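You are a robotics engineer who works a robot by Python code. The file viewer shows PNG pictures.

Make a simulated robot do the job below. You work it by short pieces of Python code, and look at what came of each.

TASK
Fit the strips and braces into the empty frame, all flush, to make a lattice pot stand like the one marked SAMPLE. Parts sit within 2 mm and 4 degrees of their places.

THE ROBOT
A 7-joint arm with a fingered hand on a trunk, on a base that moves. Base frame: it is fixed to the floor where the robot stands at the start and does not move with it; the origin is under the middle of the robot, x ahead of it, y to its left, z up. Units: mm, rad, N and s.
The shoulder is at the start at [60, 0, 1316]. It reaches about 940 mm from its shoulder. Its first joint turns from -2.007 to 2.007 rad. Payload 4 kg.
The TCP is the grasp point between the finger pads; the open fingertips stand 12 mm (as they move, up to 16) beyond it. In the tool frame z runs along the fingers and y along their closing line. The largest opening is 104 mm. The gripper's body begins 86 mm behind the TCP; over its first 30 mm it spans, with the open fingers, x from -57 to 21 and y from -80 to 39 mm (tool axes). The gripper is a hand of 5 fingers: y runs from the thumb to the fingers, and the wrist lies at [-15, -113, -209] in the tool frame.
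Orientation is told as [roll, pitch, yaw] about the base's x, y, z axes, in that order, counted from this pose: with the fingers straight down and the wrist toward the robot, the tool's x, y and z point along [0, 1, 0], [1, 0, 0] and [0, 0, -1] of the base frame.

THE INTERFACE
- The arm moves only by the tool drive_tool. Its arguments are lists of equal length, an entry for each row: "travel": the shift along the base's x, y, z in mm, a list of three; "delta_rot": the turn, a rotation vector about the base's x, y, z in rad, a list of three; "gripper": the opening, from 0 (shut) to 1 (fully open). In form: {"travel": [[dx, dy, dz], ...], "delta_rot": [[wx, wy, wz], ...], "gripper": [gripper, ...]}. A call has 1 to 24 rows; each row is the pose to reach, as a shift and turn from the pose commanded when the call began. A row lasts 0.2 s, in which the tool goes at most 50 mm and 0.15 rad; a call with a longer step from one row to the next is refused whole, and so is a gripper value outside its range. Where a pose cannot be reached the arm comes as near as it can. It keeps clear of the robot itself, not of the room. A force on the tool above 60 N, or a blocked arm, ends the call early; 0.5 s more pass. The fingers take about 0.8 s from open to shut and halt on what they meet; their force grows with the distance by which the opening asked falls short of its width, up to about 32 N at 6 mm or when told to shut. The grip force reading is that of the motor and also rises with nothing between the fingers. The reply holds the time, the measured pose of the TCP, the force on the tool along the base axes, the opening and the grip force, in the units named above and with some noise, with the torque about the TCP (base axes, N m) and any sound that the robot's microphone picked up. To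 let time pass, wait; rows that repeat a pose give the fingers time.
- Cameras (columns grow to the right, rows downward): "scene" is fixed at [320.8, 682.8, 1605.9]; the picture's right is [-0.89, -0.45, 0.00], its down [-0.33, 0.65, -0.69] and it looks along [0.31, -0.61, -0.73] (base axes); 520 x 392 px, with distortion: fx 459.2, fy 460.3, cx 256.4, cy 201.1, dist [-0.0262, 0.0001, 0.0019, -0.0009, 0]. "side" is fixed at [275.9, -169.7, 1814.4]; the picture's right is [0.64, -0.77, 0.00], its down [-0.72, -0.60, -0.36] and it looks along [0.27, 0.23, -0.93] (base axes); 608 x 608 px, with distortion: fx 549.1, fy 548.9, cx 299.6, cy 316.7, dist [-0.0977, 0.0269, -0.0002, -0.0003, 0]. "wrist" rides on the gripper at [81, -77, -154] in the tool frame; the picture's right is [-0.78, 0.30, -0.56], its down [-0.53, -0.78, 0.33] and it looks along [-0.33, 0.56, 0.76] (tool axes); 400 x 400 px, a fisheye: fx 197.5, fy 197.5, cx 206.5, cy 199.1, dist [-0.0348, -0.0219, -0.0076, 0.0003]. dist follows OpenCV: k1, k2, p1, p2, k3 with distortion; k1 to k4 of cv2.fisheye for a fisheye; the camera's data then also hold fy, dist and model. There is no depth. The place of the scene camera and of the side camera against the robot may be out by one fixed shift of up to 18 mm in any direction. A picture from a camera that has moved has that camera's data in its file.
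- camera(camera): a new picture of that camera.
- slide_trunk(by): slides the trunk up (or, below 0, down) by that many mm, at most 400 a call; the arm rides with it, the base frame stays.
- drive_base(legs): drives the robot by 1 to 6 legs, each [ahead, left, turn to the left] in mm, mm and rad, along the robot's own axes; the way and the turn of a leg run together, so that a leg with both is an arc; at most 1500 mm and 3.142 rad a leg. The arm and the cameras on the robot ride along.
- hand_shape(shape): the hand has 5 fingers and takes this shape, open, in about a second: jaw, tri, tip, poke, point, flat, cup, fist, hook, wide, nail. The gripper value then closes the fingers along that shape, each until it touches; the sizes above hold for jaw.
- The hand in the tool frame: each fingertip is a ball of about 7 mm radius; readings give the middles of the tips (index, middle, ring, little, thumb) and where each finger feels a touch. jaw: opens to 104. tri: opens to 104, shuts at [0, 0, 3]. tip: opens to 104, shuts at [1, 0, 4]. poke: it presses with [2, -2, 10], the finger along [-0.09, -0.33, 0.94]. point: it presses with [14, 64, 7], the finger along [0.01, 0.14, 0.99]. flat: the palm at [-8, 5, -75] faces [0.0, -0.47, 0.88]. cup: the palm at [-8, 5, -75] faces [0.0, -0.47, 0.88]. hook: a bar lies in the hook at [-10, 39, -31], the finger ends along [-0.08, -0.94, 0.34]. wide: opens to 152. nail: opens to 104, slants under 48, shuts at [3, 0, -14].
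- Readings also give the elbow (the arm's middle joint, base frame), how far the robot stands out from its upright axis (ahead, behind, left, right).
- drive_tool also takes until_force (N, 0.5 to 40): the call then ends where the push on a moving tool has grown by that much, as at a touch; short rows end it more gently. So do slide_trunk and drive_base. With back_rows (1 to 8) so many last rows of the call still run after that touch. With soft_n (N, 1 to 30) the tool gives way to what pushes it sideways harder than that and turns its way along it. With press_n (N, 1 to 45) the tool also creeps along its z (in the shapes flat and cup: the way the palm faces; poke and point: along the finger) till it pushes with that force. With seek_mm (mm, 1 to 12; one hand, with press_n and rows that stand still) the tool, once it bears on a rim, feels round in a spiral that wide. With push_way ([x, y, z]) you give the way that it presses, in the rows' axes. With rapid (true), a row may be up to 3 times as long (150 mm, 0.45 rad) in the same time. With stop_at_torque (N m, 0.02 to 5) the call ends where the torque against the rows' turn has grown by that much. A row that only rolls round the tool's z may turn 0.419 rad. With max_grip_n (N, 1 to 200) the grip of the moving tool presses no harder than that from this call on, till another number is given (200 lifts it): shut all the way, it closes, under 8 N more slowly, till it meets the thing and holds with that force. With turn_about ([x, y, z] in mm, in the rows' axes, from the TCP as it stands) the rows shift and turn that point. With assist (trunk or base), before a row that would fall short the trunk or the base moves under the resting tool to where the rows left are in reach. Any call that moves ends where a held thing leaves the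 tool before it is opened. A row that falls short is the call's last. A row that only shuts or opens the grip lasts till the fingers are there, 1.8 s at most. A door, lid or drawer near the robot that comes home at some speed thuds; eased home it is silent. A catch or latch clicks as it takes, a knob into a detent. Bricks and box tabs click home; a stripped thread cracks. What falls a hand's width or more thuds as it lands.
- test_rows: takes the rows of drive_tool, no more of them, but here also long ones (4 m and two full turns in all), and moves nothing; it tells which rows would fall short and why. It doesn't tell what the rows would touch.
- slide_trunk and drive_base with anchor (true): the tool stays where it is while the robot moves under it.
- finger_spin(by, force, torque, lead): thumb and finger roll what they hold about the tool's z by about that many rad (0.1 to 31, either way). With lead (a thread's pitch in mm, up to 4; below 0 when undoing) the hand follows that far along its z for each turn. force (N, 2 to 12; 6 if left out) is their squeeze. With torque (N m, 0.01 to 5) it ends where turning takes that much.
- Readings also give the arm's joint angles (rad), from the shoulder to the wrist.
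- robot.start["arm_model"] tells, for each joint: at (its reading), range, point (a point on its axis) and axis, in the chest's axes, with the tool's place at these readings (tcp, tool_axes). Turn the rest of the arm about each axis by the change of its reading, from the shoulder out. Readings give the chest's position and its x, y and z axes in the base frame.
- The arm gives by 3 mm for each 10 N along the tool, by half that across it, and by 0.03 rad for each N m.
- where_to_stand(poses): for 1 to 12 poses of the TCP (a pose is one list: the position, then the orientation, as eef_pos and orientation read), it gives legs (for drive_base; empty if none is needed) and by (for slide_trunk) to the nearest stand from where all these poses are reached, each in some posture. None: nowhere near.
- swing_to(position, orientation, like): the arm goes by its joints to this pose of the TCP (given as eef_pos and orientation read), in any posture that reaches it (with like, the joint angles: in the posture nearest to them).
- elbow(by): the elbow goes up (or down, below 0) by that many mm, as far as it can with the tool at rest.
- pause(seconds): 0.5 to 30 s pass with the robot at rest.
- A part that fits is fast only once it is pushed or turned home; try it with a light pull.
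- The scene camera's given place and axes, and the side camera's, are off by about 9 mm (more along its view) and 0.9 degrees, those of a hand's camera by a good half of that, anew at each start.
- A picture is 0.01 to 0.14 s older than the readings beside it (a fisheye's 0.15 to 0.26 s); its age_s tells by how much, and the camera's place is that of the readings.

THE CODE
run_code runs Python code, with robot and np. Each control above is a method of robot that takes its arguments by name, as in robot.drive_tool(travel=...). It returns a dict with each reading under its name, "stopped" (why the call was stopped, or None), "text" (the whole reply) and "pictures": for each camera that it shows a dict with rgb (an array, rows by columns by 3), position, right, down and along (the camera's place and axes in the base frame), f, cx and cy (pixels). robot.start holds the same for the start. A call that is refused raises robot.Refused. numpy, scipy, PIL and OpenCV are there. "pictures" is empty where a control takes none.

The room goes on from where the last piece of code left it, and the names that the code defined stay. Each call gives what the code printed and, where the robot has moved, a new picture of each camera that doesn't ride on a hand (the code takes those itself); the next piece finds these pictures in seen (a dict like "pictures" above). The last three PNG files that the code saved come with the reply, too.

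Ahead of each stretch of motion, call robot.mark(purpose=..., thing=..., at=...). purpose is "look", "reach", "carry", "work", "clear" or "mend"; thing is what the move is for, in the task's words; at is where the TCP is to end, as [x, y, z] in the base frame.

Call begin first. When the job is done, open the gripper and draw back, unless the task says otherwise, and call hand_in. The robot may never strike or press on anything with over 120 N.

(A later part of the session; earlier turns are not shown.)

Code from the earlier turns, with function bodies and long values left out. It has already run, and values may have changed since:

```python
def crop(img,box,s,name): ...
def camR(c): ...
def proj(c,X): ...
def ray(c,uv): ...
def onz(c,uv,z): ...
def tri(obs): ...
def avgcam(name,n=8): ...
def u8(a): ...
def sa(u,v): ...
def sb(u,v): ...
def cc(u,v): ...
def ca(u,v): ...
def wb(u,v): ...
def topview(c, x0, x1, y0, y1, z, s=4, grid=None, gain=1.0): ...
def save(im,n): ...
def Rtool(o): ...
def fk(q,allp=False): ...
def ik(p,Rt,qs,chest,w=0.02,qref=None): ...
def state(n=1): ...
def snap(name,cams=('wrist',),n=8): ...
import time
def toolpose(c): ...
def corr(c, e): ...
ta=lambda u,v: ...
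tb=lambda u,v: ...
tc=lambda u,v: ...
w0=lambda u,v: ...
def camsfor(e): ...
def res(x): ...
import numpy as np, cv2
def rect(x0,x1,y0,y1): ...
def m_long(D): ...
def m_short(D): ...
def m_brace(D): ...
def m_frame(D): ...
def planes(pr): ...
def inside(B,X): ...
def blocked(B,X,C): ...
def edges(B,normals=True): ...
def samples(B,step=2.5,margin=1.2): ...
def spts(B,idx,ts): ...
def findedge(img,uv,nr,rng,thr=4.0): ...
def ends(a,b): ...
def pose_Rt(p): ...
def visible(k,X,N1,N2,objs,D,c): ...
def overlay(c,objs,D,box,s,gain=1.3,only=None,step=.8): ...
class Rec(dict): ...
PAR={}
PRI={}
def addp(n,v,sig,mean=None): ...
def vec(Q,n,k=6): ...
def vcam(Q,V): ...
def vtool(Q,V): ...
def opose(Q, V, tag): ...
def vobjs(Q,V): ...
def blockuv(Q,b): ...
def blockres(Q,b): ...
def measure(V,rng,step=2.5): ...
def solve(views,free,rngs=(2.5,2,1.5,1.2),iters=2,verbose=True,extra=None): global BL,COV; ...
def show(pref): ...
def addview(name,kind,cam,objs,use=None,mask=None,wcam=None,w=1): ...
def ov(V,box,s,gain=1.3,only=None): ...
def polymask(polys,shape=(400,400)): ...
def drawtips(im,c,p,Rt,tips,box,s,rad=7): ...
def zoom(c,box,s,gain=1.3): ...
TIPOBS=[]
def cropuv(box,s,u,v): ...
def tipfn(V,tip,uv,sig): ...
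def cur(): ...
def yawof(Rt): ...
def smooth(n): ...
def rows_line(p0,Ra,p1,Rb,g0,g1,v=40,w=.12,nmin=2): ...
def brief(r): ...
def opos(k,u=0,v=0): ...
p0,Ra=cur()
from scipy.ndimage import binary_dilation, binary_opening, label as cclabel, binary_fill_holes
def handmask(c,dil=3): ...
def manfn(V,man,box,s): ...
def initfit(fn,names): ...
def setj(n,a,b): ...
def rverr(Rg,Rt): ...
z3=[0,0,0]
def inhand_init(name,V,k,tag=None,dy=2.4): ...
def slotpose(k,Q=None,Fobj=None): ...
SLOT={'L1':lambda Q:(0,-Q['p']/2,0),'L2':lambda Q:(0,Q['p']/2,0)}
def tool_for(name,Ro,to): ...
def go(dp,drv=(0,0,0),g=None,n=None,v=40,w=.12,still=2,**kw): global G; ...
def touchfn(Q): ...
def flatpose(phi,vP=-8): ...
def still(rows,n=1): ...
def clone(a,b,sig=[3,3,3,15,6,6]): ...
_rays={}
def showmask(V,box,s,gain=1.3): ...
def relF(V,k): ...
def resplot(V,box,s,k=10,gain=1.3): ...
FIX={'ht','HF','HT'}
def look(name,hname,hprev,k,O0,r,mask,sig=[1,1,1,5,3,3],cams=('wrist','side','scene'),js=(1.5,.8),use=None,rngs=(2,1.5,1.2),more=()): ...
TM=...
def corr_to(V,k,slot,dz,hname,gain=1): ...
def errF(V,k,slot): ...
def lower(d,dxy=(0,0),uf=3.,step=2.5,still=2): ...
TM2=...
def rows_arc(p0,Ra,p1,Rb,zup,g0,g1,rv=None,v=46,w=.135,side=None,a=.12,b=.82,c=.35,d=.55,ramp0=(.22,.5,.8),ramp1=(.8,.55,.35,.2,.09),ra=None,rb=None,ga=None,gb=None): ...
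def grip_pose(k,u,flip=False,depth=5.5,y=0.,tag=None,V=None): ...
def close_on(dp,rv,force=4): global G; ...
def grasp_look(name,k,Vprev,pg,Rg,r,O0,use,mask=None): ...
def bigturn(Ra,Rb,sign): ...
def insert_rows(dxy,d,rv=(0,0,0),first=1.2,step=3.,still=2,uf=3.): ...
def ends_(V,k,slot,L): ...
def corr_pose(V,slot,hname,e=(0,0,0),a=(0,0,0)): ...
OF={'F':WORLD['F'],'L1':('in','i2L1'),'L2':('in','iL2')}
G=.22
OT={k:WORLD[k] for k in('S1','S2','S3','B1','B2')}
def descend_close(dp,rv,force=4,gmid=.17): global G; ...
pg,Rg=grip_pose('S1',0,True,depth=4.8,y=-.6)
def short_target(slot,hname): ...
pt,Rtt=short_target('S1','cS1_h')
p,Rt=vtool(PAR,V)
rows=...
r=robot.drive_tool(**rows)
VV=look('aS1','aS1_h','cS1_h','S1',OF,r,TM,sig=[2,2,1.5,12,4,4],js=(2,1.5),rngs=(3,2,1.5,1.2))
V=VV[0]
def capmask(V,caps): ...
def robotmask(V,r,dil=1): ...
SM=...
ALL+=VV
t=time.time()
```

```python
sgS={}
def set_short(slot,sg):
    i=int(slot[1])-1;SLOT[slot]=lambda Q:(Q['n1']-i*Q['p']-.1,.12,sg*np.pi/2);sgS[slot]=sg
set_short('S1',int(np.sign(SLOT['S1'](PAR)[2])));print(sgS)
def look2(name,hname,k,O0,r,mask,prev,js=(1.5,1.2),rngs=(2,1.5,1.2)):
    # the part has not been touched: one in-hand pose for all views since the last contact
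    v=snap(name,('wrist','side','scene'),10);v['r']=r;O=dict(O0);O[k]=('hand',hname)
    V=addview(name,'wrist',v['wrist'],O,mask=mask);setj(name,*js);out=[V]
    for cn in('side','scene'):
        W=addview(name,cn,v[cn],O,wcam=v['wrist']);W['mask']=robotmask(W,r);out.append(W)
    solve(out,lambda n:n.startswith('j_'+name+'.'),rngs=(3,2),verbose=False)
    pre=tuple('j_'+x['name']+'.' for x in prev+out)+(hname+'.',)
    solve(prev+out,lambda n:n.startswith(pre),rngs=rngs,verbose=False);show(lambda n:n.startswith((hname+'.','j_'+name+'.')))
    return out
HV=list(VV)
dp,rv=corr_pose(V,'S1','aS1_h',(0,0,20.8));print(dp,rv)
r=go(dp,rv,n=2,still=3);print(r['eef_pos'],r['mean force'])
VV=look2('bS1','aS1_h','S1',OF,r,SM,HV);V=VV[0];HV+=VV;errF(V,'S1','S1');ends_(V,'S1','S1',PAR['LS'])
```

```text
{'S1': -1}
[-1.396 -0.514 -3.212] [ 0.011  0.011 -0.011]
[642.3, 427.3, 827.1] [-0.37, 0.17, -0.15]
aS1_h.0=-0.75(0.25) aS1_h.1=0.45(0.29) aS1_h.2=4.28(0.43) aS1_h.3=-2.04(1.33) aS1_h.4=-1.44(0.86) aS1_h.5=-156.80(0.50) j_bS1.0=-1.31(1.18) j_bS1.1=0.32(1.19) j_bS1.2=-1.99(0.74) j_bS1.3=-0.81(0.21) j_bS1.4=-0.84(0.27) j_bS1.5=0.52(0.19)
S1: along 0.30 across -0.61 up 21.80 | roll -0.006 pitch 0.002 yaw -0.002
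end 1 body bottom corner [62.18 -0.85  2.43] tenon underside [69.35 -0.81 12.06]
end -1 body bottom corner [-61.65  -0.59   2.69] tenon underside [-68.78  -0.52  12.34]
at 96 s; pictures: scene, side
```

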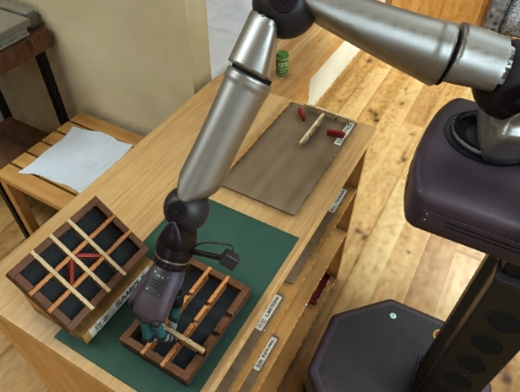

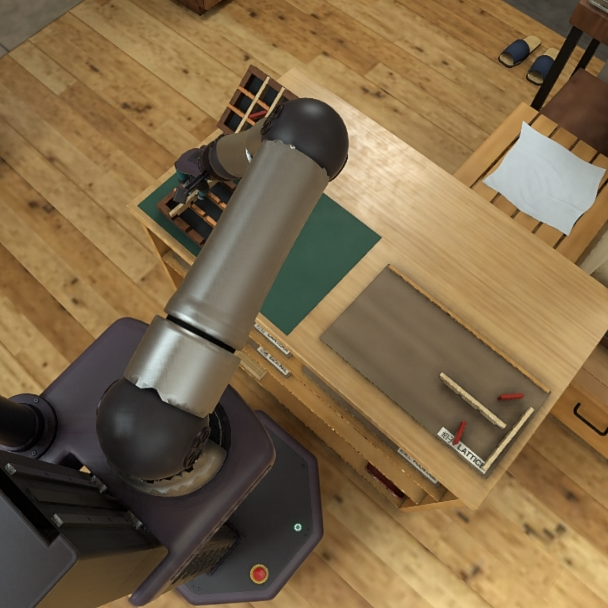

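```python
import inspect
print([ (x['name'],x.get('cam')) for x in HV], V['name'])
errF(V,'S1','S1'); ends_(V,'S1','S1',PAR.get('LS',0) or 0)
print([k for k in PAR if '.' not in k])
print({k:round(PAR[k],2) for k in PAR if '.' not in k})
print(corr_pose(V,'S1','aS1_h',(0,0,21.8)))
save(ov(V,(80,130,340,380),5),'a.png')
```

```text
5., 101.,  81.],
        ...,
        [104., 108., 112.],
        [138., 142., 146.],
        [143., 148., 152.]],

       [[112., 106.,  88.],
        [112., 107.,  87.],
        [113., 108.,  88.],
        ...,
        [153., 158., 162.],
        [161., 166., 169.],
        [156., 161., 165.]],

       [[112., 107.,  87.],
        [113., 108.,  88.],
        [116., 111.,  91.],
        ...,
        [152., 157., 159.],
        [145., 150., 153.],
        [136., 141., 145.]],

       ...,

       [[168., 140.,  94.],
        [168., 140.,  93.],
        [166., 137.,  91.],
        ...,
        [168., 132.,  87.],
        [168., 133.,  88.],
        [169., 134.,  88.]],

       [[170., 142.,  96.],
        [168., 140.,  94.],
        [168., 140.,  93.],
        ...,
        [168., 133.,  87.],
        [168., 133.,  88.],
        [170., 135.,  88.]],

       [[171., 141.,  96.],
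        [169., 141.,  94.],
        [168., 141.,  94.],
        ...,
        [169., 135.,  89.],
        [170., 135.,  89.],
        [169., 135.,  88.]]], shape=(392, 520, 3), dtype=float32), array([[[110., 104.,  85.],
        [108., 102.,  83.],
        [106., 101.,  81.],
        ...,
        [103., 108., 111.],
        [138., 142., 147.],
        [144., 148., 153.]],

       [[112., 106.,  86.],
        [111., 105.,  86.],
        [114., 108.,  88.],
        ...,
        [154., 160., 163.],
        [161., 166., 170.],
        [156., 161., 165.]],

       [[113., 108.,  88.],
        [112., 107.,  88.],
        [116., 110.,  91.],
        ...,
        [150., 156., 159.],
        [145., 150., 154.],
        [136., 142., 145.]],

       ...,

       [[168., 139.,  94.],
        [167., 138.,  93.],
        [167., 137.,  93.],
        ...,
        [169., 133.,  87.],
        [169., 134.,  87.],
        [170., 136.,  88.]],

       [[171., 143.,  97.],
        [169., 140.,  95.],
        [167., 138.,  93.],
        ...,
        [169., 133.,  88.],
        [170., 135.,  89.],
        [169., 135.,  88.]],

       [[172., 144.,  98.],
        [170., 142.,  96.],
        [169., 139.,  94.],
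        ...,
        [169., 134.,  89.],
        [170., 135.,  89.],
        [170., 136.,  89.]]], shape=(392, 520, 3), dtype=float32), array([[[110., 104.,  85.],
        [110., 104.,  85.],
        [107., 101.,  82.],
        ...,
        [107., 109., 113.],
        [139., 143., 147.],
        [143., 147., 151.]],

       [[112., 106.,  87.],
        [111., 105.,  86.],
        [113., 108.,  89.],
        ...,
        [154., 158., 161.],
        [161., 166., 169.],
        [158., 162., 166.]],

       [[113., 108.,  89.],
        [113., 107.,  89.],
        [115., 110.,  91.],
        ...,
        [152., 157., 160.],
        [144., 149., 152.],
        [139., 143., 147.]],

       ...,

       [[169., 140.,  93.],
        [167., 139.,  93.],
        [167., 138.,  93.],
        ...,
        [169., 133.,  88.],
        [169., 133.,  88.],
        [169., 134.,  87.]],

       [[170., 142.,  96.],
        [170., 141.,  96.],
        [166., 138.,  93.],
        ...,
        [169., 134.,  88.],
        [169., 134.,  88.],
        [170., 136.,  89.]],

       [[172., 144.,  97.],
        [169., 140.,  94.],
        [167., 139.,  93.],
        ...,
        [170., 136.,  90.],
        [170., 136.,  90.],
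        [170., 135.,  89.]]], shape=(392, 520, 3), dtype=float32), array([[[110., 104.,  85.],
        [109., 104.,  84.],
        [106., 102.,  82.],
        ...,
        [106., 110., 112.],
        [139., 143., 146.],
        [143., 148., 152.]],

       [[112., 106.,  86.],
        [111., 106.,  86.],
        [113., 109.,  89.],
        ...,
        [153., 157., 160.],
        [159., 164., 167.],
        [157., 162., 166.]],

       [[115., 109.,  90.],
        [114., 109.,  89.],
        [115., 111.,  91.],
        ...,
        [151., 156., 159.],
        [143., 150., 153.],
        [136., 143., 146.]],

       ...,

       [[169., 139.,  95.],
        [168., 138.,  93.],
        [167., 138.,  93.],
        ...,
        [168., 132.,  87.],
        [169., 134.,  88.],
        [169., 135.,  88.]],

       [[169., 141.,  96.],
        [169., 140.,  95.],
        [167., 138.,  93.],
        ...,
        [168., 133.,  87.],
        [169., 134.,  88.],
        [171., 137.,  90.]],

       [[171., 144.,  98.],
        [170., 142.,  96.],
        [169., 142.,  95.],
        ...,
        [168., 134.,  87.],
        [169., 134.,  88.],
        [171., 136.,  89.]]], shape=(392, 520, 3), dtype=float32), array([[[110., 104.,  85.],
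        [109., 103.,  84.],
        [106., 100.,  80.],
        ...,
        [105., 109., 112.],
        [137., 142., 146.],
        [141., 147., 151.]],

       [[112., 107.,  87.],
        [112., 106.,  87.],
        [114., 109.,  89.],
        ...,
        [151., 156., 160.],
        [160., 165., 169.],
        [157., 162., 166.]],

       [[113., 108.,  88.],
        [113., 108.,  88.],
        [116., 111.,  91.],
        ...,
        [152., 157., 160.],
        [144., 149., 153.],
        [136., 141., 145.]],

       ...,

       [[169., 141.,  96.],
        [166., 138.,  94.],
        [166., 137.,  93.],
        ...,
        [169., 133.,  88.],
        [169., 134.,  89.],
        [169., 134.,  89.]],

       [[169., 141.,  96.],
        [169., 141.,  96.],
        [167., 139.,  94.],
        ...,
        [168., 134.,  88.],
        [168., 134.,  88.],
        [169., 134.,  88.]],

       [[171., 143.,  97.],
        [169., 141.,  95.],
        [167., 139.,  94.],
        ...,
        [169., 135.,  89.],
        [170., 137.,  90.],
        [170., 137.,  90.]]], shape=(392, 520, 3), dtype=float32), array([[[108., 102.,  84.],
        [108., 102.,  84.],
        [106., 100.,  81.],
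        ...,
        [106., 110., 113.],
        [137., 142., 146.],
        [143., 148., 152.]],

       [[112., 107.,  87.],
        [111., 106.,  87.],
        [114., 108.,  89.],
        ...,
        [154., 159., 163.],
        [159., 165., 169.],
        [157., 163., 166.]],

       [[112., 107.,  87.],
        [114., 108.,  89.],
        [117., 111.,  92.],
        ...,
        [152., 157., 160.],
        [146., 151., 155.],
        [138., 144., 147.]],

       ...,

       [[168., 140.,  95.],
        [167., 138.,  92.],
        [166., 137.,  91.],
        ...,
        [166., 131.,  86.],
        [167., 133.,  86.],
        [169., 135.,  88.]],

       [[171., 142.,  97.],
        [169., 140.,  94.],
        [167., 139.,  93.],
        ...,
        [168., 133.,  87.],
        [170., 135.,  89.],
        [168., 135.,  87.]],

       [[172., 143.,  98.],
        [169., 140.,  94.],
        [169., 141.,  94.],
        ...,
        [170., 135.,  89.],
        [170., 135.,  88.],
        [169., 135.,  87.]]], shape=(392, 520, 3), dtype=float32)], 'pstd': array([0., 0., 0.])})] bS1
S1: along 0.30 across -0.61 up 21.80 | roll -0.006 pitch 0.002 yaw -0.002
end 1 body bottom corner [62.18 -0.85  2.43] tenon underside [69.35 -0.81 12.06]
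end -1 body bottom corner [-61.65  -0.59   2.69] tenon underside [-68.78  -0.52  12.34]
['LL', 'LS', 'w', 'H', 'ws', 'tl', 'hn', 'hs', 'ht', 'n1', 'p', 'LB', 'wb', 'kb', 'HB', 'FL', 'FS', 'r', 'HF', 'HT', 'wf', 'hf', 'bias_side', 'bias_scene', 'bias_wrist', 'zF', 'zT']
{'LL': np.float64(215.74), 'LS': np.float64(152.13), 'w': np.float64(7.82), 'H': np.float64(19.24), 'ws': np.float64(8.78), 'tl': np.float64(14.15), 'hn': np.float64(9.65), 'hs': np.float64(10.26), 'ht': 9.6, 'n1': np.float64(54.18), 'p': np.float64(44.03), 'LB': np.float64(49.23), 'wb': np.float64(6.77), 'kb': np.float64(4.33), 'HB': np.float64(19.35), 'FL': np.float64(215.37), 'FS': np.float64(151.52), 'r': np.float64(13.75), 'HF': 19.2, 'HT': 23.0, 'wf': np.float64(8.78), 'hf': np.float64(9.71), 'bias_side': np.float64(-0.04), 'bias_scene': np.float64(-0.0), 'bias_wrist': np.float64(-0.08), 'zF': np.float64(809.8), 'zT': np.float64(786.9)}
(array([-0.264,  0.647,  0.004]), array([ 0.006, -0.002,  0.002]))
at 96 s; pictures: a.png
```

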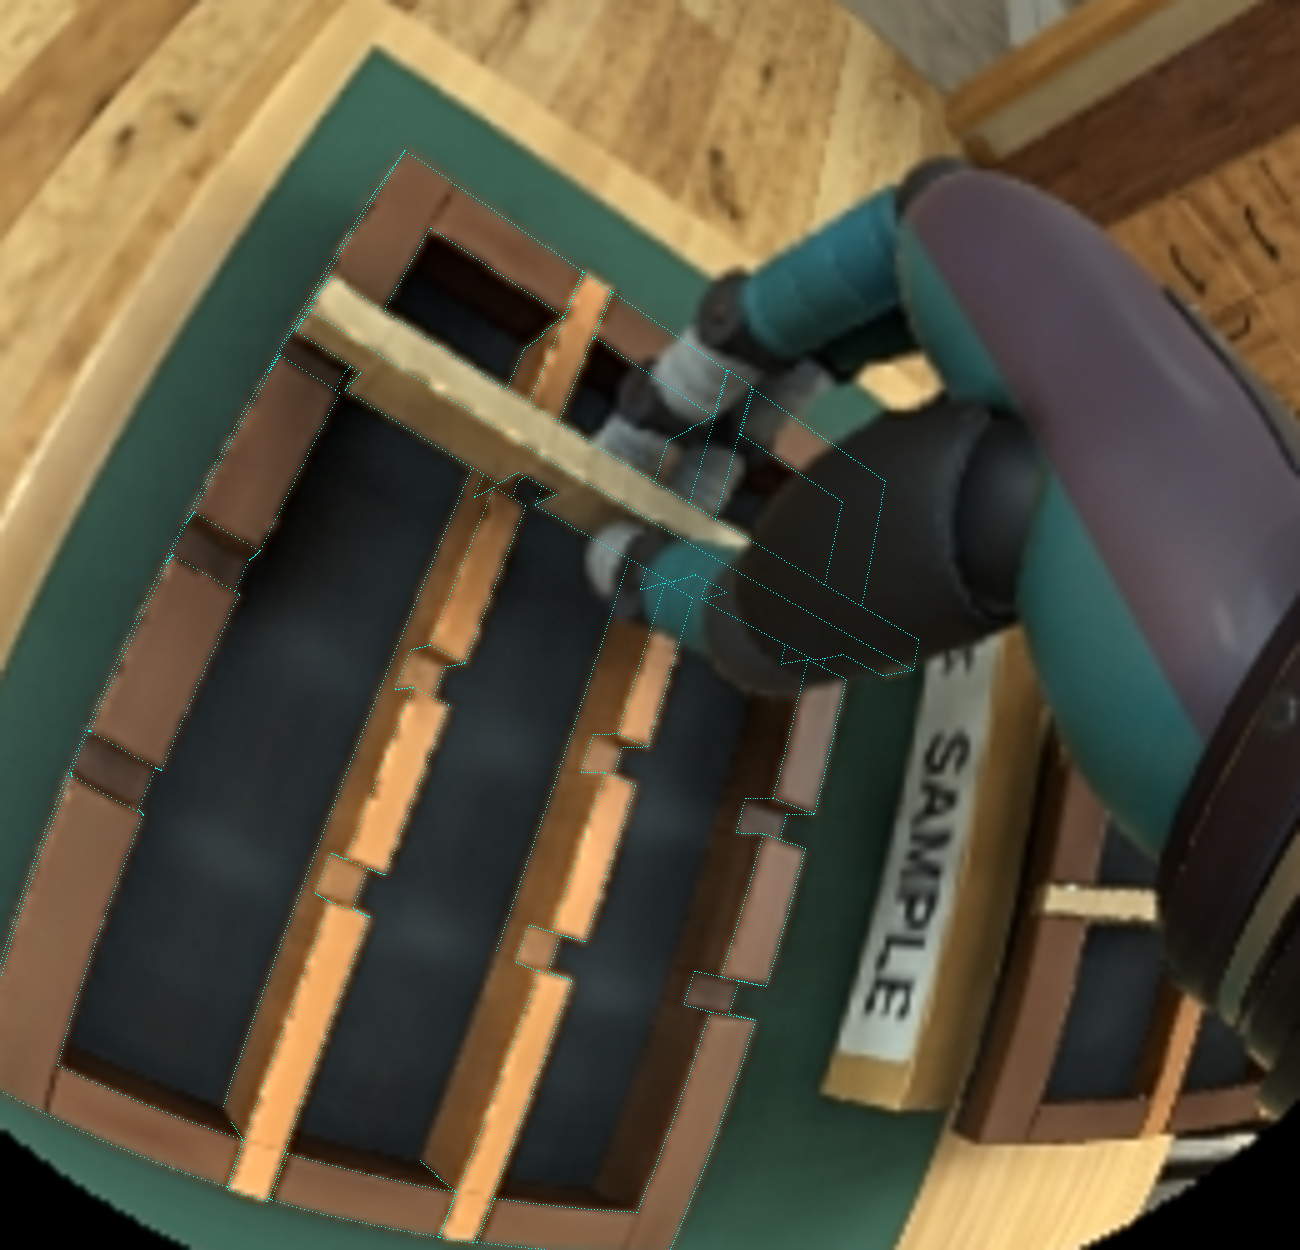

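```python
print(vec(PAR,'aS1_h').round(2))
dp,rv=corr_pose(V,'S1','aS1_h',(0,0,21.8))
r=insert_rows(dp[:2],10.0,rv,first=1.0,step=3.,still=3,uf=3.)
print(brief(r))
if r['stopped']: r=robot.pause(seconds=.5)
VV=look('cS1','cS1_h','aS1_h','S1',OF,r,SM,sig=[.4,.3,.4,2,2,1])
V=VV[0];errF(V,'S1','S1');ends_(V,'S1','S1',PAR['LS'])
save(ov(V,(80,130,340,380),5),'a.png')
```

```text
[  -0.75    0.45    4.28   -2.04   -1.44 -156.8 ]
{'stopped': None, 'time_s': 97.4, 'eef_pos': [641.5, 428.1, 817.8], 'orientation': [0.009, -0.019, 1.521], 'wrist_force': [0.4, -0.6, 1.1], 'mean force': [-0.02, -0.03, -0.39], 'ft_torque': [-0.02, 0.01, 0.01], 'gripper_width': 4.9, 'grip_force': 3.9, 'shape': 'tri', 'fingertips': [[9.0, 8.9, 3.7], [-8.4, 9.4, 4.2], [-25.3, -4.9, -62.6], [-37.3, -6.7, -68.2], [-0.3, -10.1, 3.5]], 'touch': [[8.7, 3.4, 3.4], [-8.5, 2.5, 3.1], None, None, [0.4, -4.5, 2.7]], 'joint angles': [-0.223, 1.4, 0.607, 1.405, 0.218, 0.147, -1.464], "joints allow a turn about the tool's z of": [3.665, -1.92]}
None
cS1 wrist 1030 med px 0.20; cS1 side 297 med px 0.17; cS1 scene 909 med px 0.16; 
cS1_h.0=-0.55(0.20) cS1_h.1=0.43(0.25) cS1_h.2=4.38(0.31) cS1_h.3=-2.46(1.43) cS1_h.4=-1.18(0.80) cS1_h.5=-156.61(0.46) j_cS1.0=-1.00(1.15) j_cS1.1=-0.45(1.16) j_cS1.2=0.12(0.76) j_cS1.3=0.77(0.19) j_cS1.4=-0.54(0.26) j_cS1.5=-1.25(0.19)
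S1: along -0.83 across 0.42 up 12.00 | roll -0.005 pitch -0.003 yaw 0.000
end 1 body bottom corner [61.14  0.32 -7.07] tenon underside [68.26  0.38  2.6 ]
end -1 body bottom corner [-62.69   0.3   -7.42] tenon underside [-69.87   0.35   2.2 ]
at 97 s; pictures: scene, side, a.png
```

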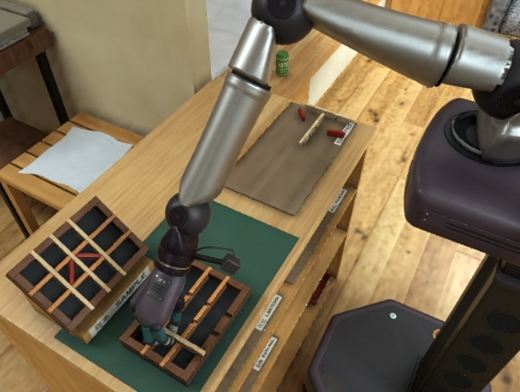

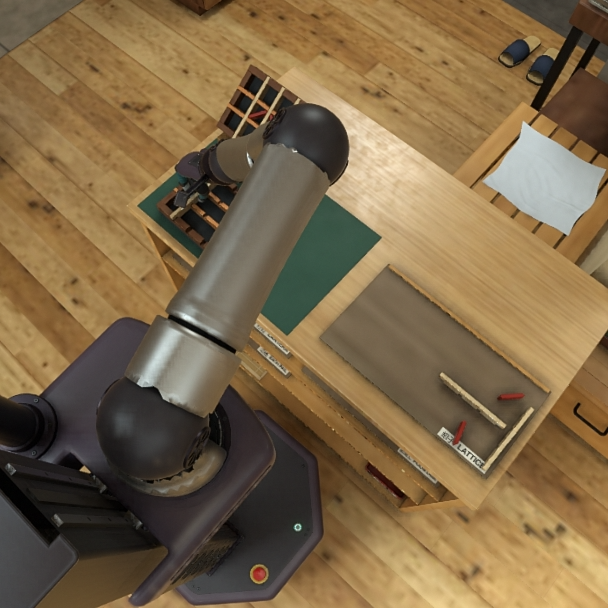

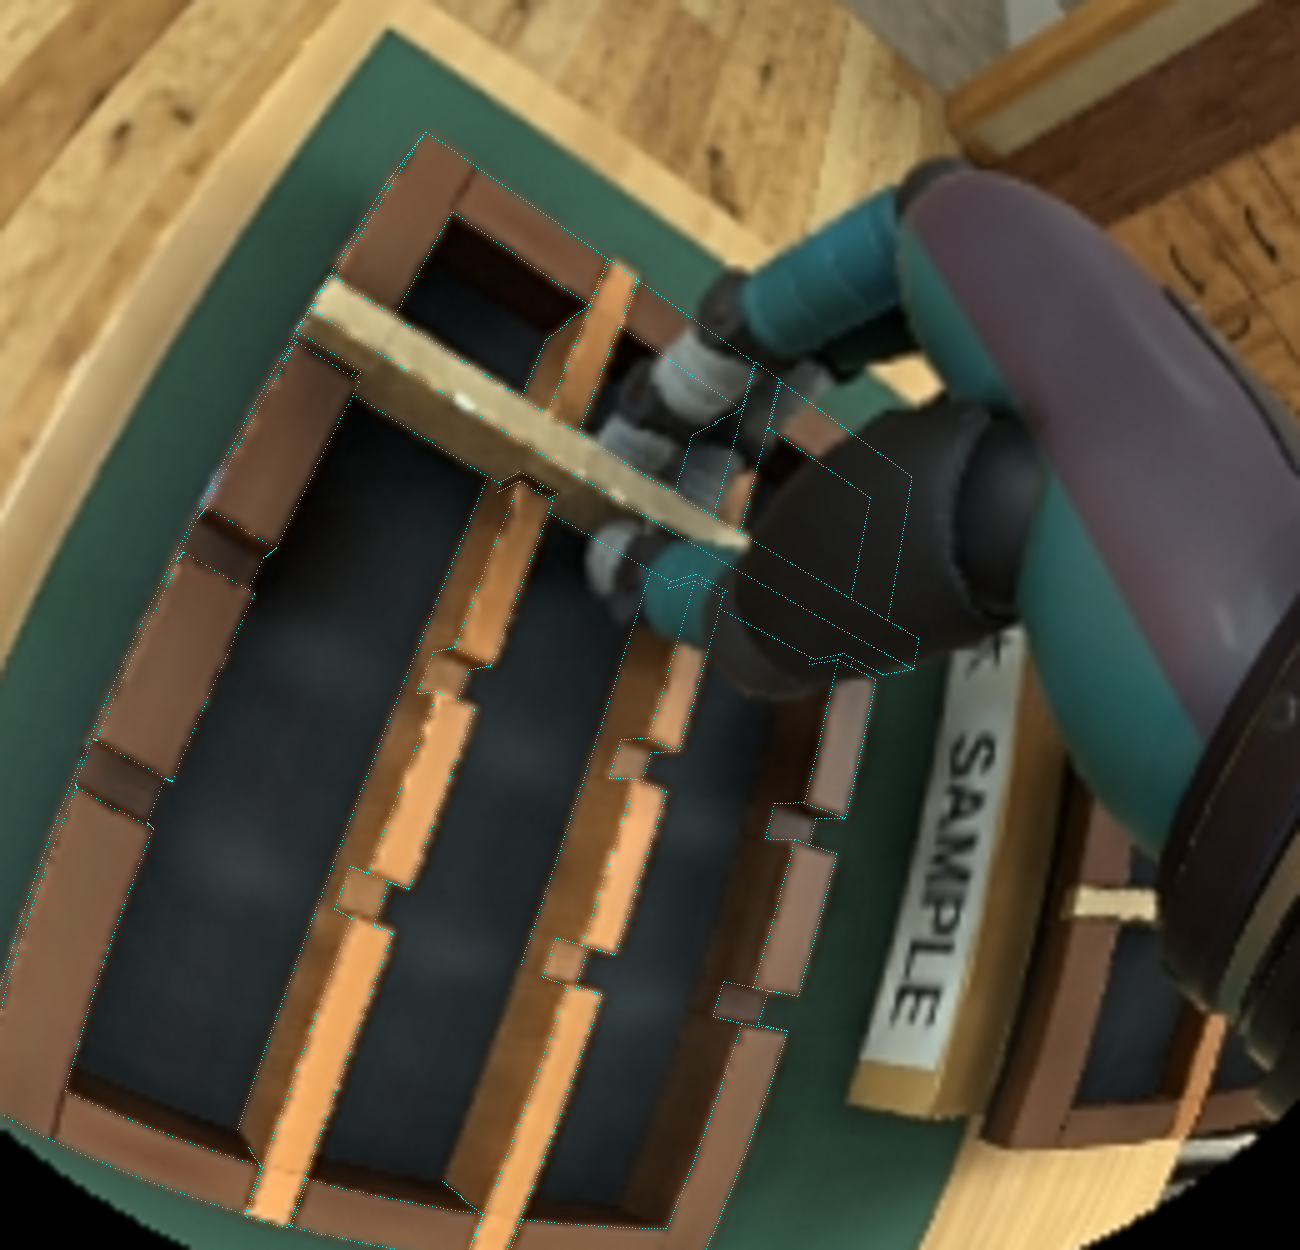

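```python
dp,rv=corr_pose(V,'S1','cS1_h',(0,0,12.0));print(dp,rv)
r=insert_rows(dp[:2]*.7,9.5,z3,first=1.0,step=3.,still=3,uf=3.)
print(brief(r))
if r['stopped']: r=robot.pause(seconds=.5)
VV=look('dS1','dS1_h','cS1_h','S1',OF,r,SM,sig=[.4,.3,.4,2,2,1])
V=VV[0];errF(V,'S1','S1');ends_(V,'S1','S1',PAR['LS'])
save(ov(V,(80,130,340,380),5),'a.png')
```

```text
[ 0.797 -0.431  0.005] [ 0.006  0.003 -0.   ]
{'stopped': None, 'time_s': 99.2, 'eef_pos': [641.8, 427.2, 808.0], 'orientation': [0.009, -0.019, 1.519], 'wrist_force': [0.3, -1.1, 0.3], 'mean force': [0.22, -0.89, 0.58], 'ft_torque': [-0.02, -0.02, 0.02], 'gripper_width': 5.1, 'grip_force': 4.6, 'shape': 'tri', 'fingertips': [[9.0, 8.9, 3.7], [-8.4, 9.4, 4.2], [-25.3, -4.9, -62.6], [-37.3, -6.7, -68.2], [-0.3, -10.1, 3.5]], 'touch': [[9.5, 3.0, 4.0], [-9.1, 3.2, 3.6], None, None, [0.1, -5.3, 3.4]], 'joint angles': [-0.223, 1.424, 0.609, 1.388, 0.209, 0.145, -1.471], "joints allow a turn about the tool's z of": [3.491, -1.745]}
None
dS1 wrist 1006 med px 0.19; dS1 side 323 med px 0.16; dS1 scene 903 med px 0.15; 
dS1_h.0=-0.80(0.20) dS1_h.1=0.35(0.26) dS1_h.2=4.64(0.31) dS1_h.3=-2.02(1.48) dS1_h.4=3.67(0.81) dS1_h.5=-156.77(0.47) j_dS1.0=0.95(1.13) j_dS1.1=0.21(1.16) j_dS1.2=-3.18(0.75) j_dS1.3=0.12(0.17) j_dS1.4=-0.28(0.25) j_dS1.5=-0.64(0.19)
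S1: along 0.30 across 0.05 up 3.19 | roll -0.002 pitch 0.046 yaw -0.002
end 1 body bottom corner [ 61.26  -0.11 -18.9 ] tenon underside [68.85 -0.1  -9.6 ]
end -1 body bottom corner [-62.44   0.12 -13.16] tenon underside [-69.13   0.16  -3.2 ]
at 99 s; pictures: scene, side, a.png
```

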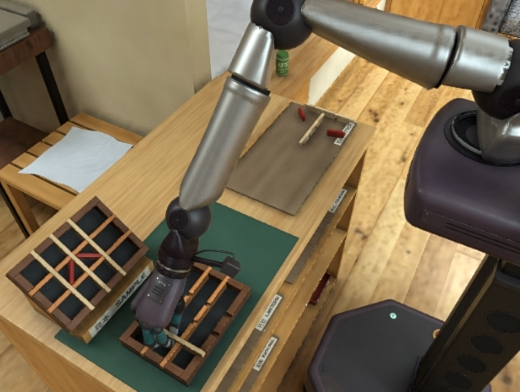

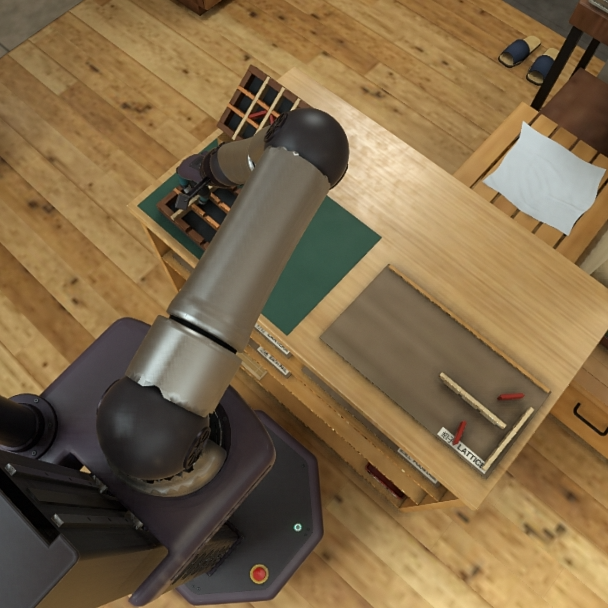

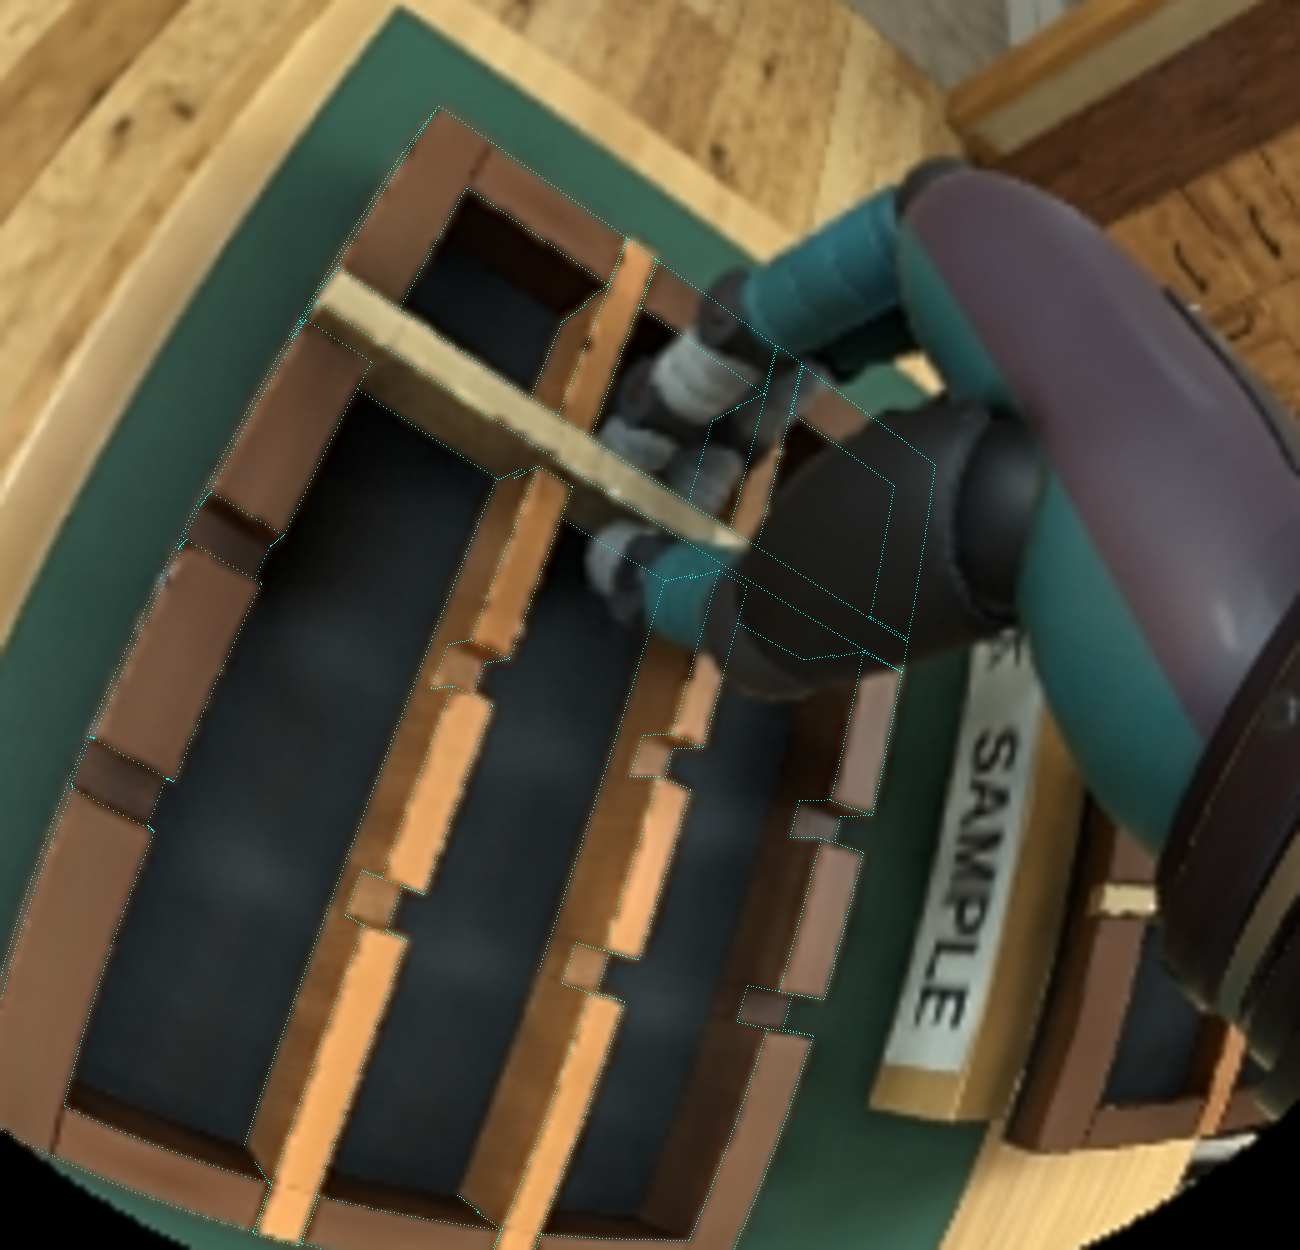

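```python
robot.mark(purpose='clear',thing='short strip',at=[641.8,427.2,812.])
gs=[.10,.15,.18,.18,.18,.18]
r=robot.drive_tool(travel=[[0,0,0],[0,0,0],[0,0,1.],[0,0,3.],[0,0,4.],[0,0,4.]],delta_rot=[z3]*6,gripper=gs);G=.18
print(brief(r))
u,v,a=SLOT['S1'](PAR)
for i,(x,s) in enumerate(zip([u,v,0,0,0,a*100],[1,1,3,2,3,1])): addp(f'iS1.{i}',x,s)
O=dict(OF);O['S1']=('in','iS1')
VV=look('eS1',None,None,None,O,r,TM2,more=('iS1',))
V=VV[0];errF(V,'S1','S1')
save(ov(V,(80,130,340,380),5),'a.png')
```

```text
{'stopped': None, 'time_s': 101.2, 'eef_pos': [641.4, 428.4, 810.7], 'orientation': [0.009, -0.019, 1.519], 'wrist_force': [-0.3, -0.2, 0.5], 'ft_torque': [0.02, -0.03, -0.02], 'gripper_width': 19.4, 'grip_force': 0.0, 'shape': 'tri', 'fingertips': [[8.9, 17.5, 4.1], [-8.2, 17.8, 4.4], [-24.7, -6.8, -55.8], [-36.0, -7.1, -62.0], [0.0, -17.3, 3.4]], 'joint angles': [-0.225, 1.417, 0.609, 1.395, 0.211, 0.143, -1.468], "joints allow a turn about the tool's z of": [3.491, -1.92]}
None
eS1 wrist 992 med px 0.20; eS1 side 348 med px 0.15; eS1 scene 901 med px 0.13; 
iS1.0=54.17(0.24) iS1.1=0.27(0.44) iS1.2=0.23(0.47) iS1.3=0.14(1.65) iS1.4=-0.06(1.00) iS1.5=-157.11(0.51) j_eS1.0=-0.15(1.15) j_eS1.1=-0.28(1.15) j_eS1.2=-0.66(0.74) j_eS1.3=0.03(0.18) j_eS1.4=0.01(0.26) j_eS1.5=-0.46(0.19)
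S1: along -0.15 across 0.09 up 0.23 | roll 0.001 pitch -0.001 yaw -0.000
at 101 s; pictures: scene, side, a.png
```

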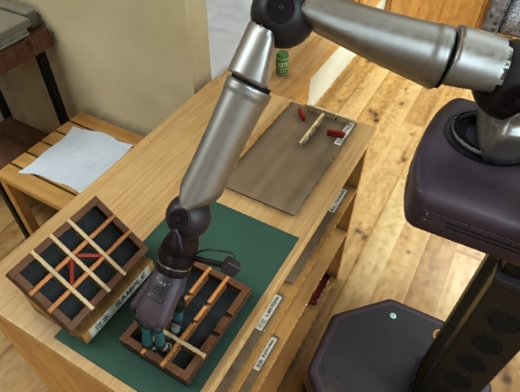

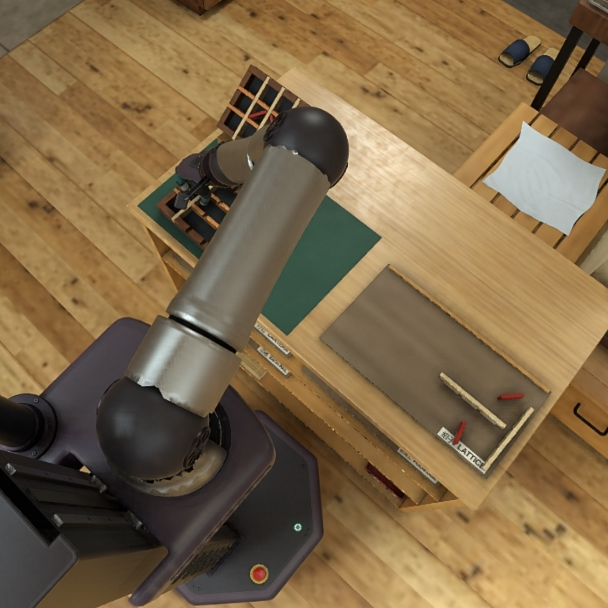

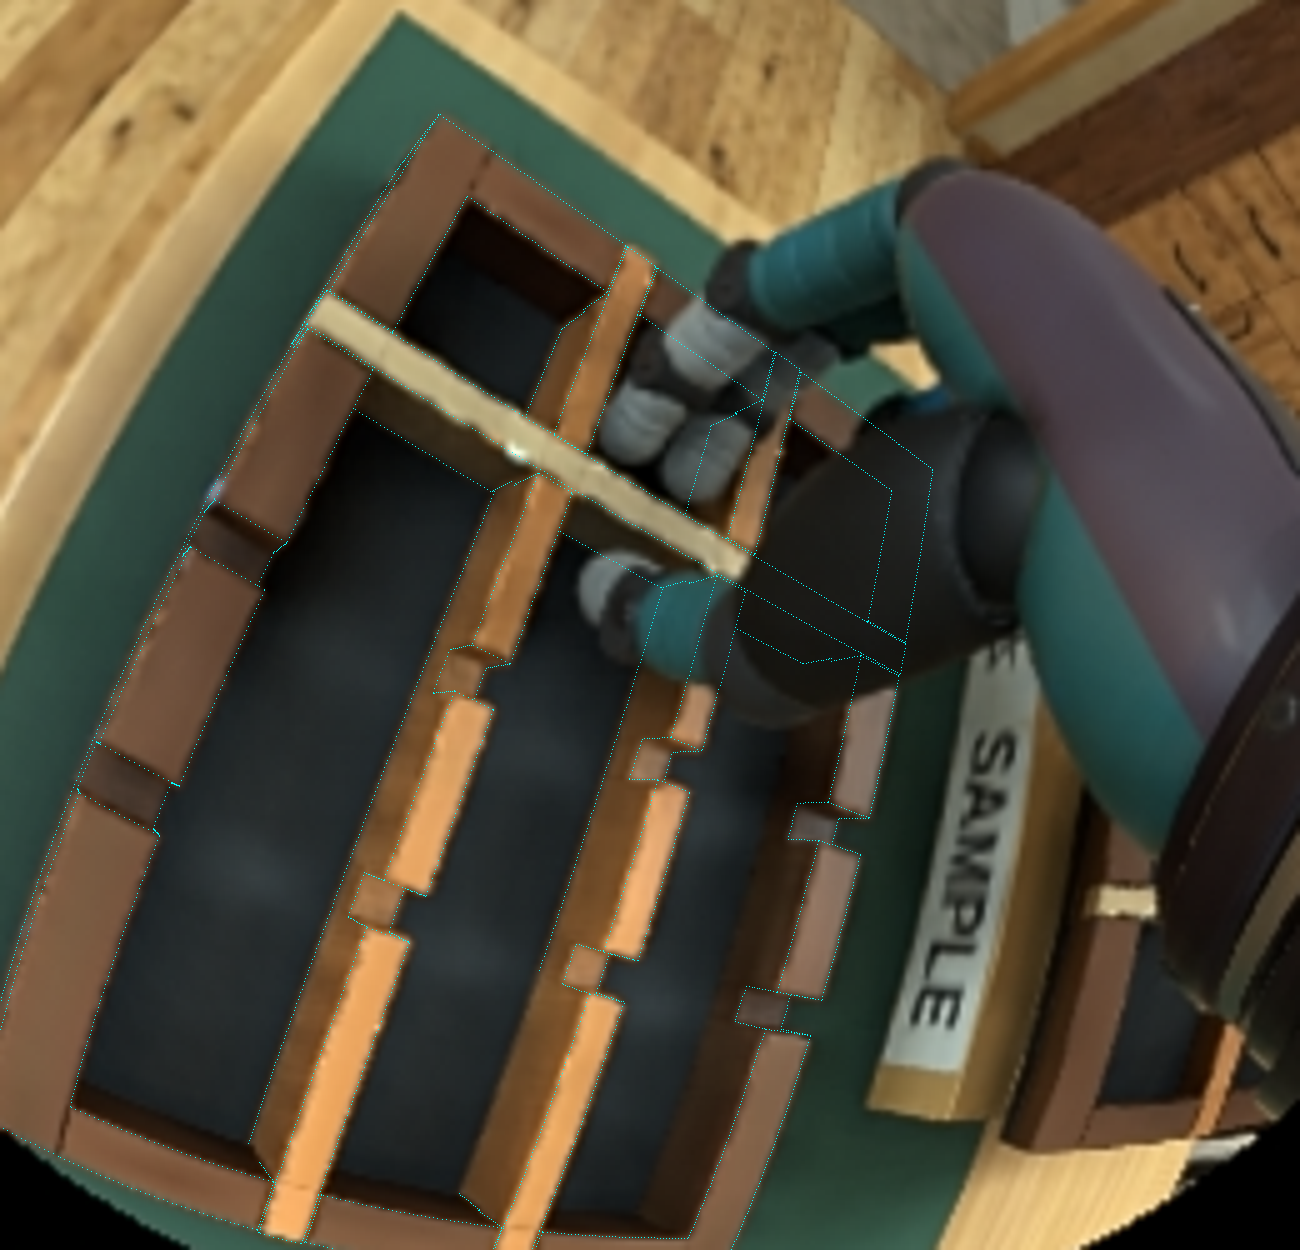

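```python
OF['S1']=('in','iS1');ALL+=[x for x in VV]
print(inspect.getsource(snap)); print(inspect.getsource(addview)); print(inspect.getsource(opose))
p0,Ra=cur();print(p0,yawof(Ra))
pg,Rg=grip_pose('S2',0,False,depth=5.0,y=-.6);print(pg,yawof(Rg))
rows=still(rows_arc(p0,Ra,pg+[0,0,22],Rg,858,G,.22,a=.09,b=.93,c=.2,d=.65,ramp0=(.12,.3,.6,.85),ramp1=(.75,.45,.2)),2)
print(len(rows['travel']));print(np.c_[np.array(rows['travel'])+p0,np.array(rows['delta_rot'])[:,2]].round(2))
try: print(robot.test_rows(**{k:v[:24] for k,v in rows.items()})['text'][:400])
except Exception as e: print(e)
```

```text
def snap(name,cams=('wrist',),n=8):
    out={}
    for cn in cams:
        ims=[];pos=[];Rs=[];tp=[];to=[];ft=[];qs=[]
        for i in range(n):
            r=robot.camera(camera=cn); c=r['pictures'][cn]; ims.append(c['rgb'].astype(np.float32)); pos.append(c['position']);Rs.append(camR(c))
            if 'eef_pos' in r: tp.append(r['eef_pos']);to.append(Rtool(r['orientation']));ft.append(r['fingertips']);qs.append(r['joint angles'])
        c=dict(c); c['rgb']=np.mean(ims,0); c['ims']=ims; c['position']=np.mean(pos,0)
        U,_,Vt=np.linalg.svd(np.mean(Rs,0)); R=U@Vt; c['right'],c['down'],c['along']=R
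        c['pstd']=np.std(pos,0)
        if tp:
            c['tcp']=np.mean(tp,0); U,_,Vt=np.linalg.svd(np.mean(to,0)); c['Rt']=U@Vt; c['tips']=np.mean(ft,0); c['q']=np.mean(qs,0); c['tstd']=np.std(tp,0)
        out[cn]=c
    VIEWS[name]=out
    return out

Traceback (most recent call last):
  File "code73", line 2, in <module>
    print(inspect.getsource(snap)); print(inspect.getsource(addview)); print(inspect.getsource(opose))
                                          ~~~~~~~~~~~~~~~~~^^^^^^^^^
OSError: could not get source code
at 101 s; pictures: none, as the robot has not moved
```

```python
p0,Ra=cur();print(p0,yawof(Ra))
pg,Rg=grip_pose('S2',0,False,depth=5.0,y=-.6);print(pg,yawof(Rg))
rows=still(rows_arc(p0,Ra,pg+[0,0,22],Rg,858,G,.22,a=.09,b=.93,c=.2,d=.65,ramp0=(.12,.3,.6,.85),ramp1=(.75,.45,.2)),2)
print(len(rows['travel']));print(np.c_[np.array(rows['travel'])+p0,np.array(rows['delta_rot'])[:,2]].round(2))
try: print(robot.test_rows(**{k:v[:24] for k,v in rows.items()})['text'][:400])
except Exception as e: print(e)
```

```text
[639.998 426.483 810.675] [ 0.01  -0.018  1.518]
[ 654.946 -270.082  801.137] [ 0.     0.    -0.033]
22
[[ 640.    426.48  816.13   -0.  ]
 [ 640.    426.48  829.78   -0.  ]
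 [ 640.27  413.67  852.52   -0.03]
 [ 641.08  376.04  858.     -0.11]
 [ 642.06  330.56  858.     -0.21]
 [ 643.03  285.08  858.     -0.31]
 [ 644.01  239.59  858.     -0.42]
 [ 644.98  194.11  858.     -0.52]
 [ 645.96  148.63  858.     -0.62]
 [ 646.94  103.15  858.     -0.72]
 [ 647.91   57.67  858.     -0.82]
 [ 648.89   12.18  858.     -0.92]
 [ 649.86  -33.3   858.     -1.02]
 [ 650.84  -78.78  858.     -1.13]
 [ 651.82 -124.25  857.16   -1.23]
 [ 652.79 -169.57  853.47   -1.33]
 [ 653.75 -214.51  846.53   -1.43]
 [ 654.46 -247.62  838.39   -1.5 ]
 [ 654.87 -266.53  830.68   -1.54]
 [ 654.95 -270.08  823.14   -1.55]
 [ 654.95 -270.08  823.14   -1.55]
 [ 654.95 -270.08  823.14   -1.55]]
every row is in reach
fingertips at the last pose, as now bent (base frame): [[674.0, -260.0, 820.0], [673.0, -277.0, 821.0], [649.0, -293.0, 881.0], [647.0, -304.0, 887.0], [640.0, -268.0, 821.0]]
at 101 s; pictures: scene, side
```

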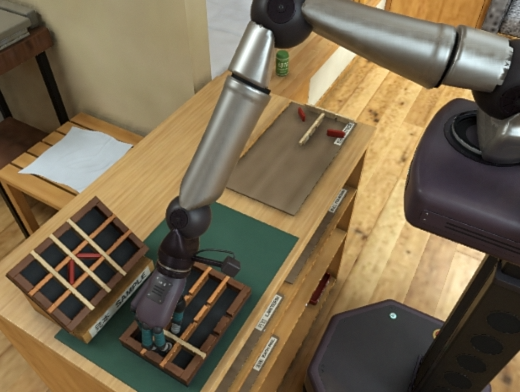

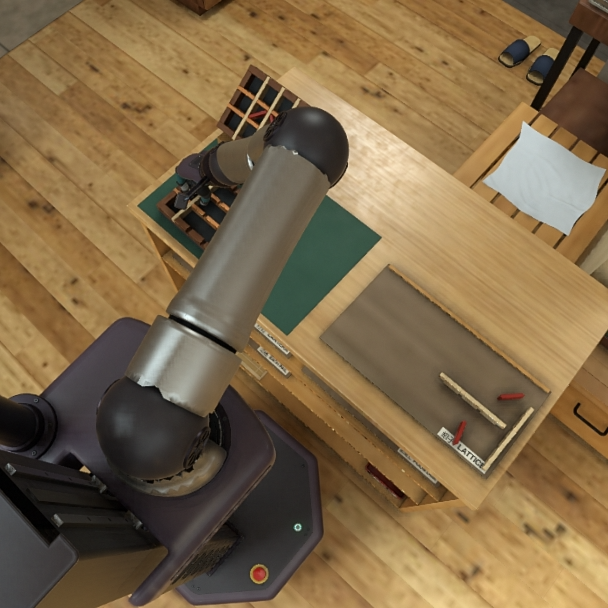

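```python
rows=still(rows_arc(p0,Ra,pg+[0,0,22],Rg,858,G,.22,a=.11,b=.93,c=.22,d=.65,ramp0=(.12,.3,.6,.85),ramp1=(.75,.45,.2)),3)
robot.mark(purpose='reach',thing='short strip',at=list(map(float,pg)))
r=robot.drive_tool(**rows);G=.22;print(brief(r))
OT.pop('S1',None)
VV=look('hS2',None,None,None,OT,r,TM2,cams=('wrist',),js=(2,1),rngs=(4,3,2,1.5,1.2))
V=VV[0];p,Rt=vtool(PAR,V);print(p,pg-p,rverr(Rg,Rt))
save(ov(V,(60,100,360,380),4),'a.png')
```

```text
{'stopped': None, 'time_s': 106.8, 'eef_pos': [657.8, -268.5, 823.0], 'orientation': [0.004, -0.001, -0.034], 'wrist_force': [0.3, -0.4, -0.6], 'mean force': [-0.03, 0.03, -0.03], 'ft_torque': [0.01, 0.01, 0.0], 'gripper_width': 23.2, 'grip_force': 0.1, 'shape': 'tri', 'fingertips': [[9.5, 17.6, 4.2], [-7.9, 17.5, 3.8], [-24.7, -6.8, -55.8], [-36.0, -7.1, -62.0], [-0.1, -20.7, 2.6]], 'joint angles': [1.312, 1.34, 0.632, 1.7, 0.124, -0.112, -1.328], "joints allow a turn about the tool's z of": [5.934, -2.793]}
None
hS2 wrist 314 med px 0.24; 
j_hS2.0=0.12(1.68) j_hS2.1=-0.19(1.80) j_hS2.2=0.31(1.60) j_hS2.3=0.55(0.41) j_hS2.4=-0.90(0.41) j_hS2.5=0.01(0.46)
[ 657.01  -268.971  824.145] [ -2.064  -1.112 -23.008] [-0.004  0.002 -0.002]
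at 107 s; pictures: scene, side, a.png
```

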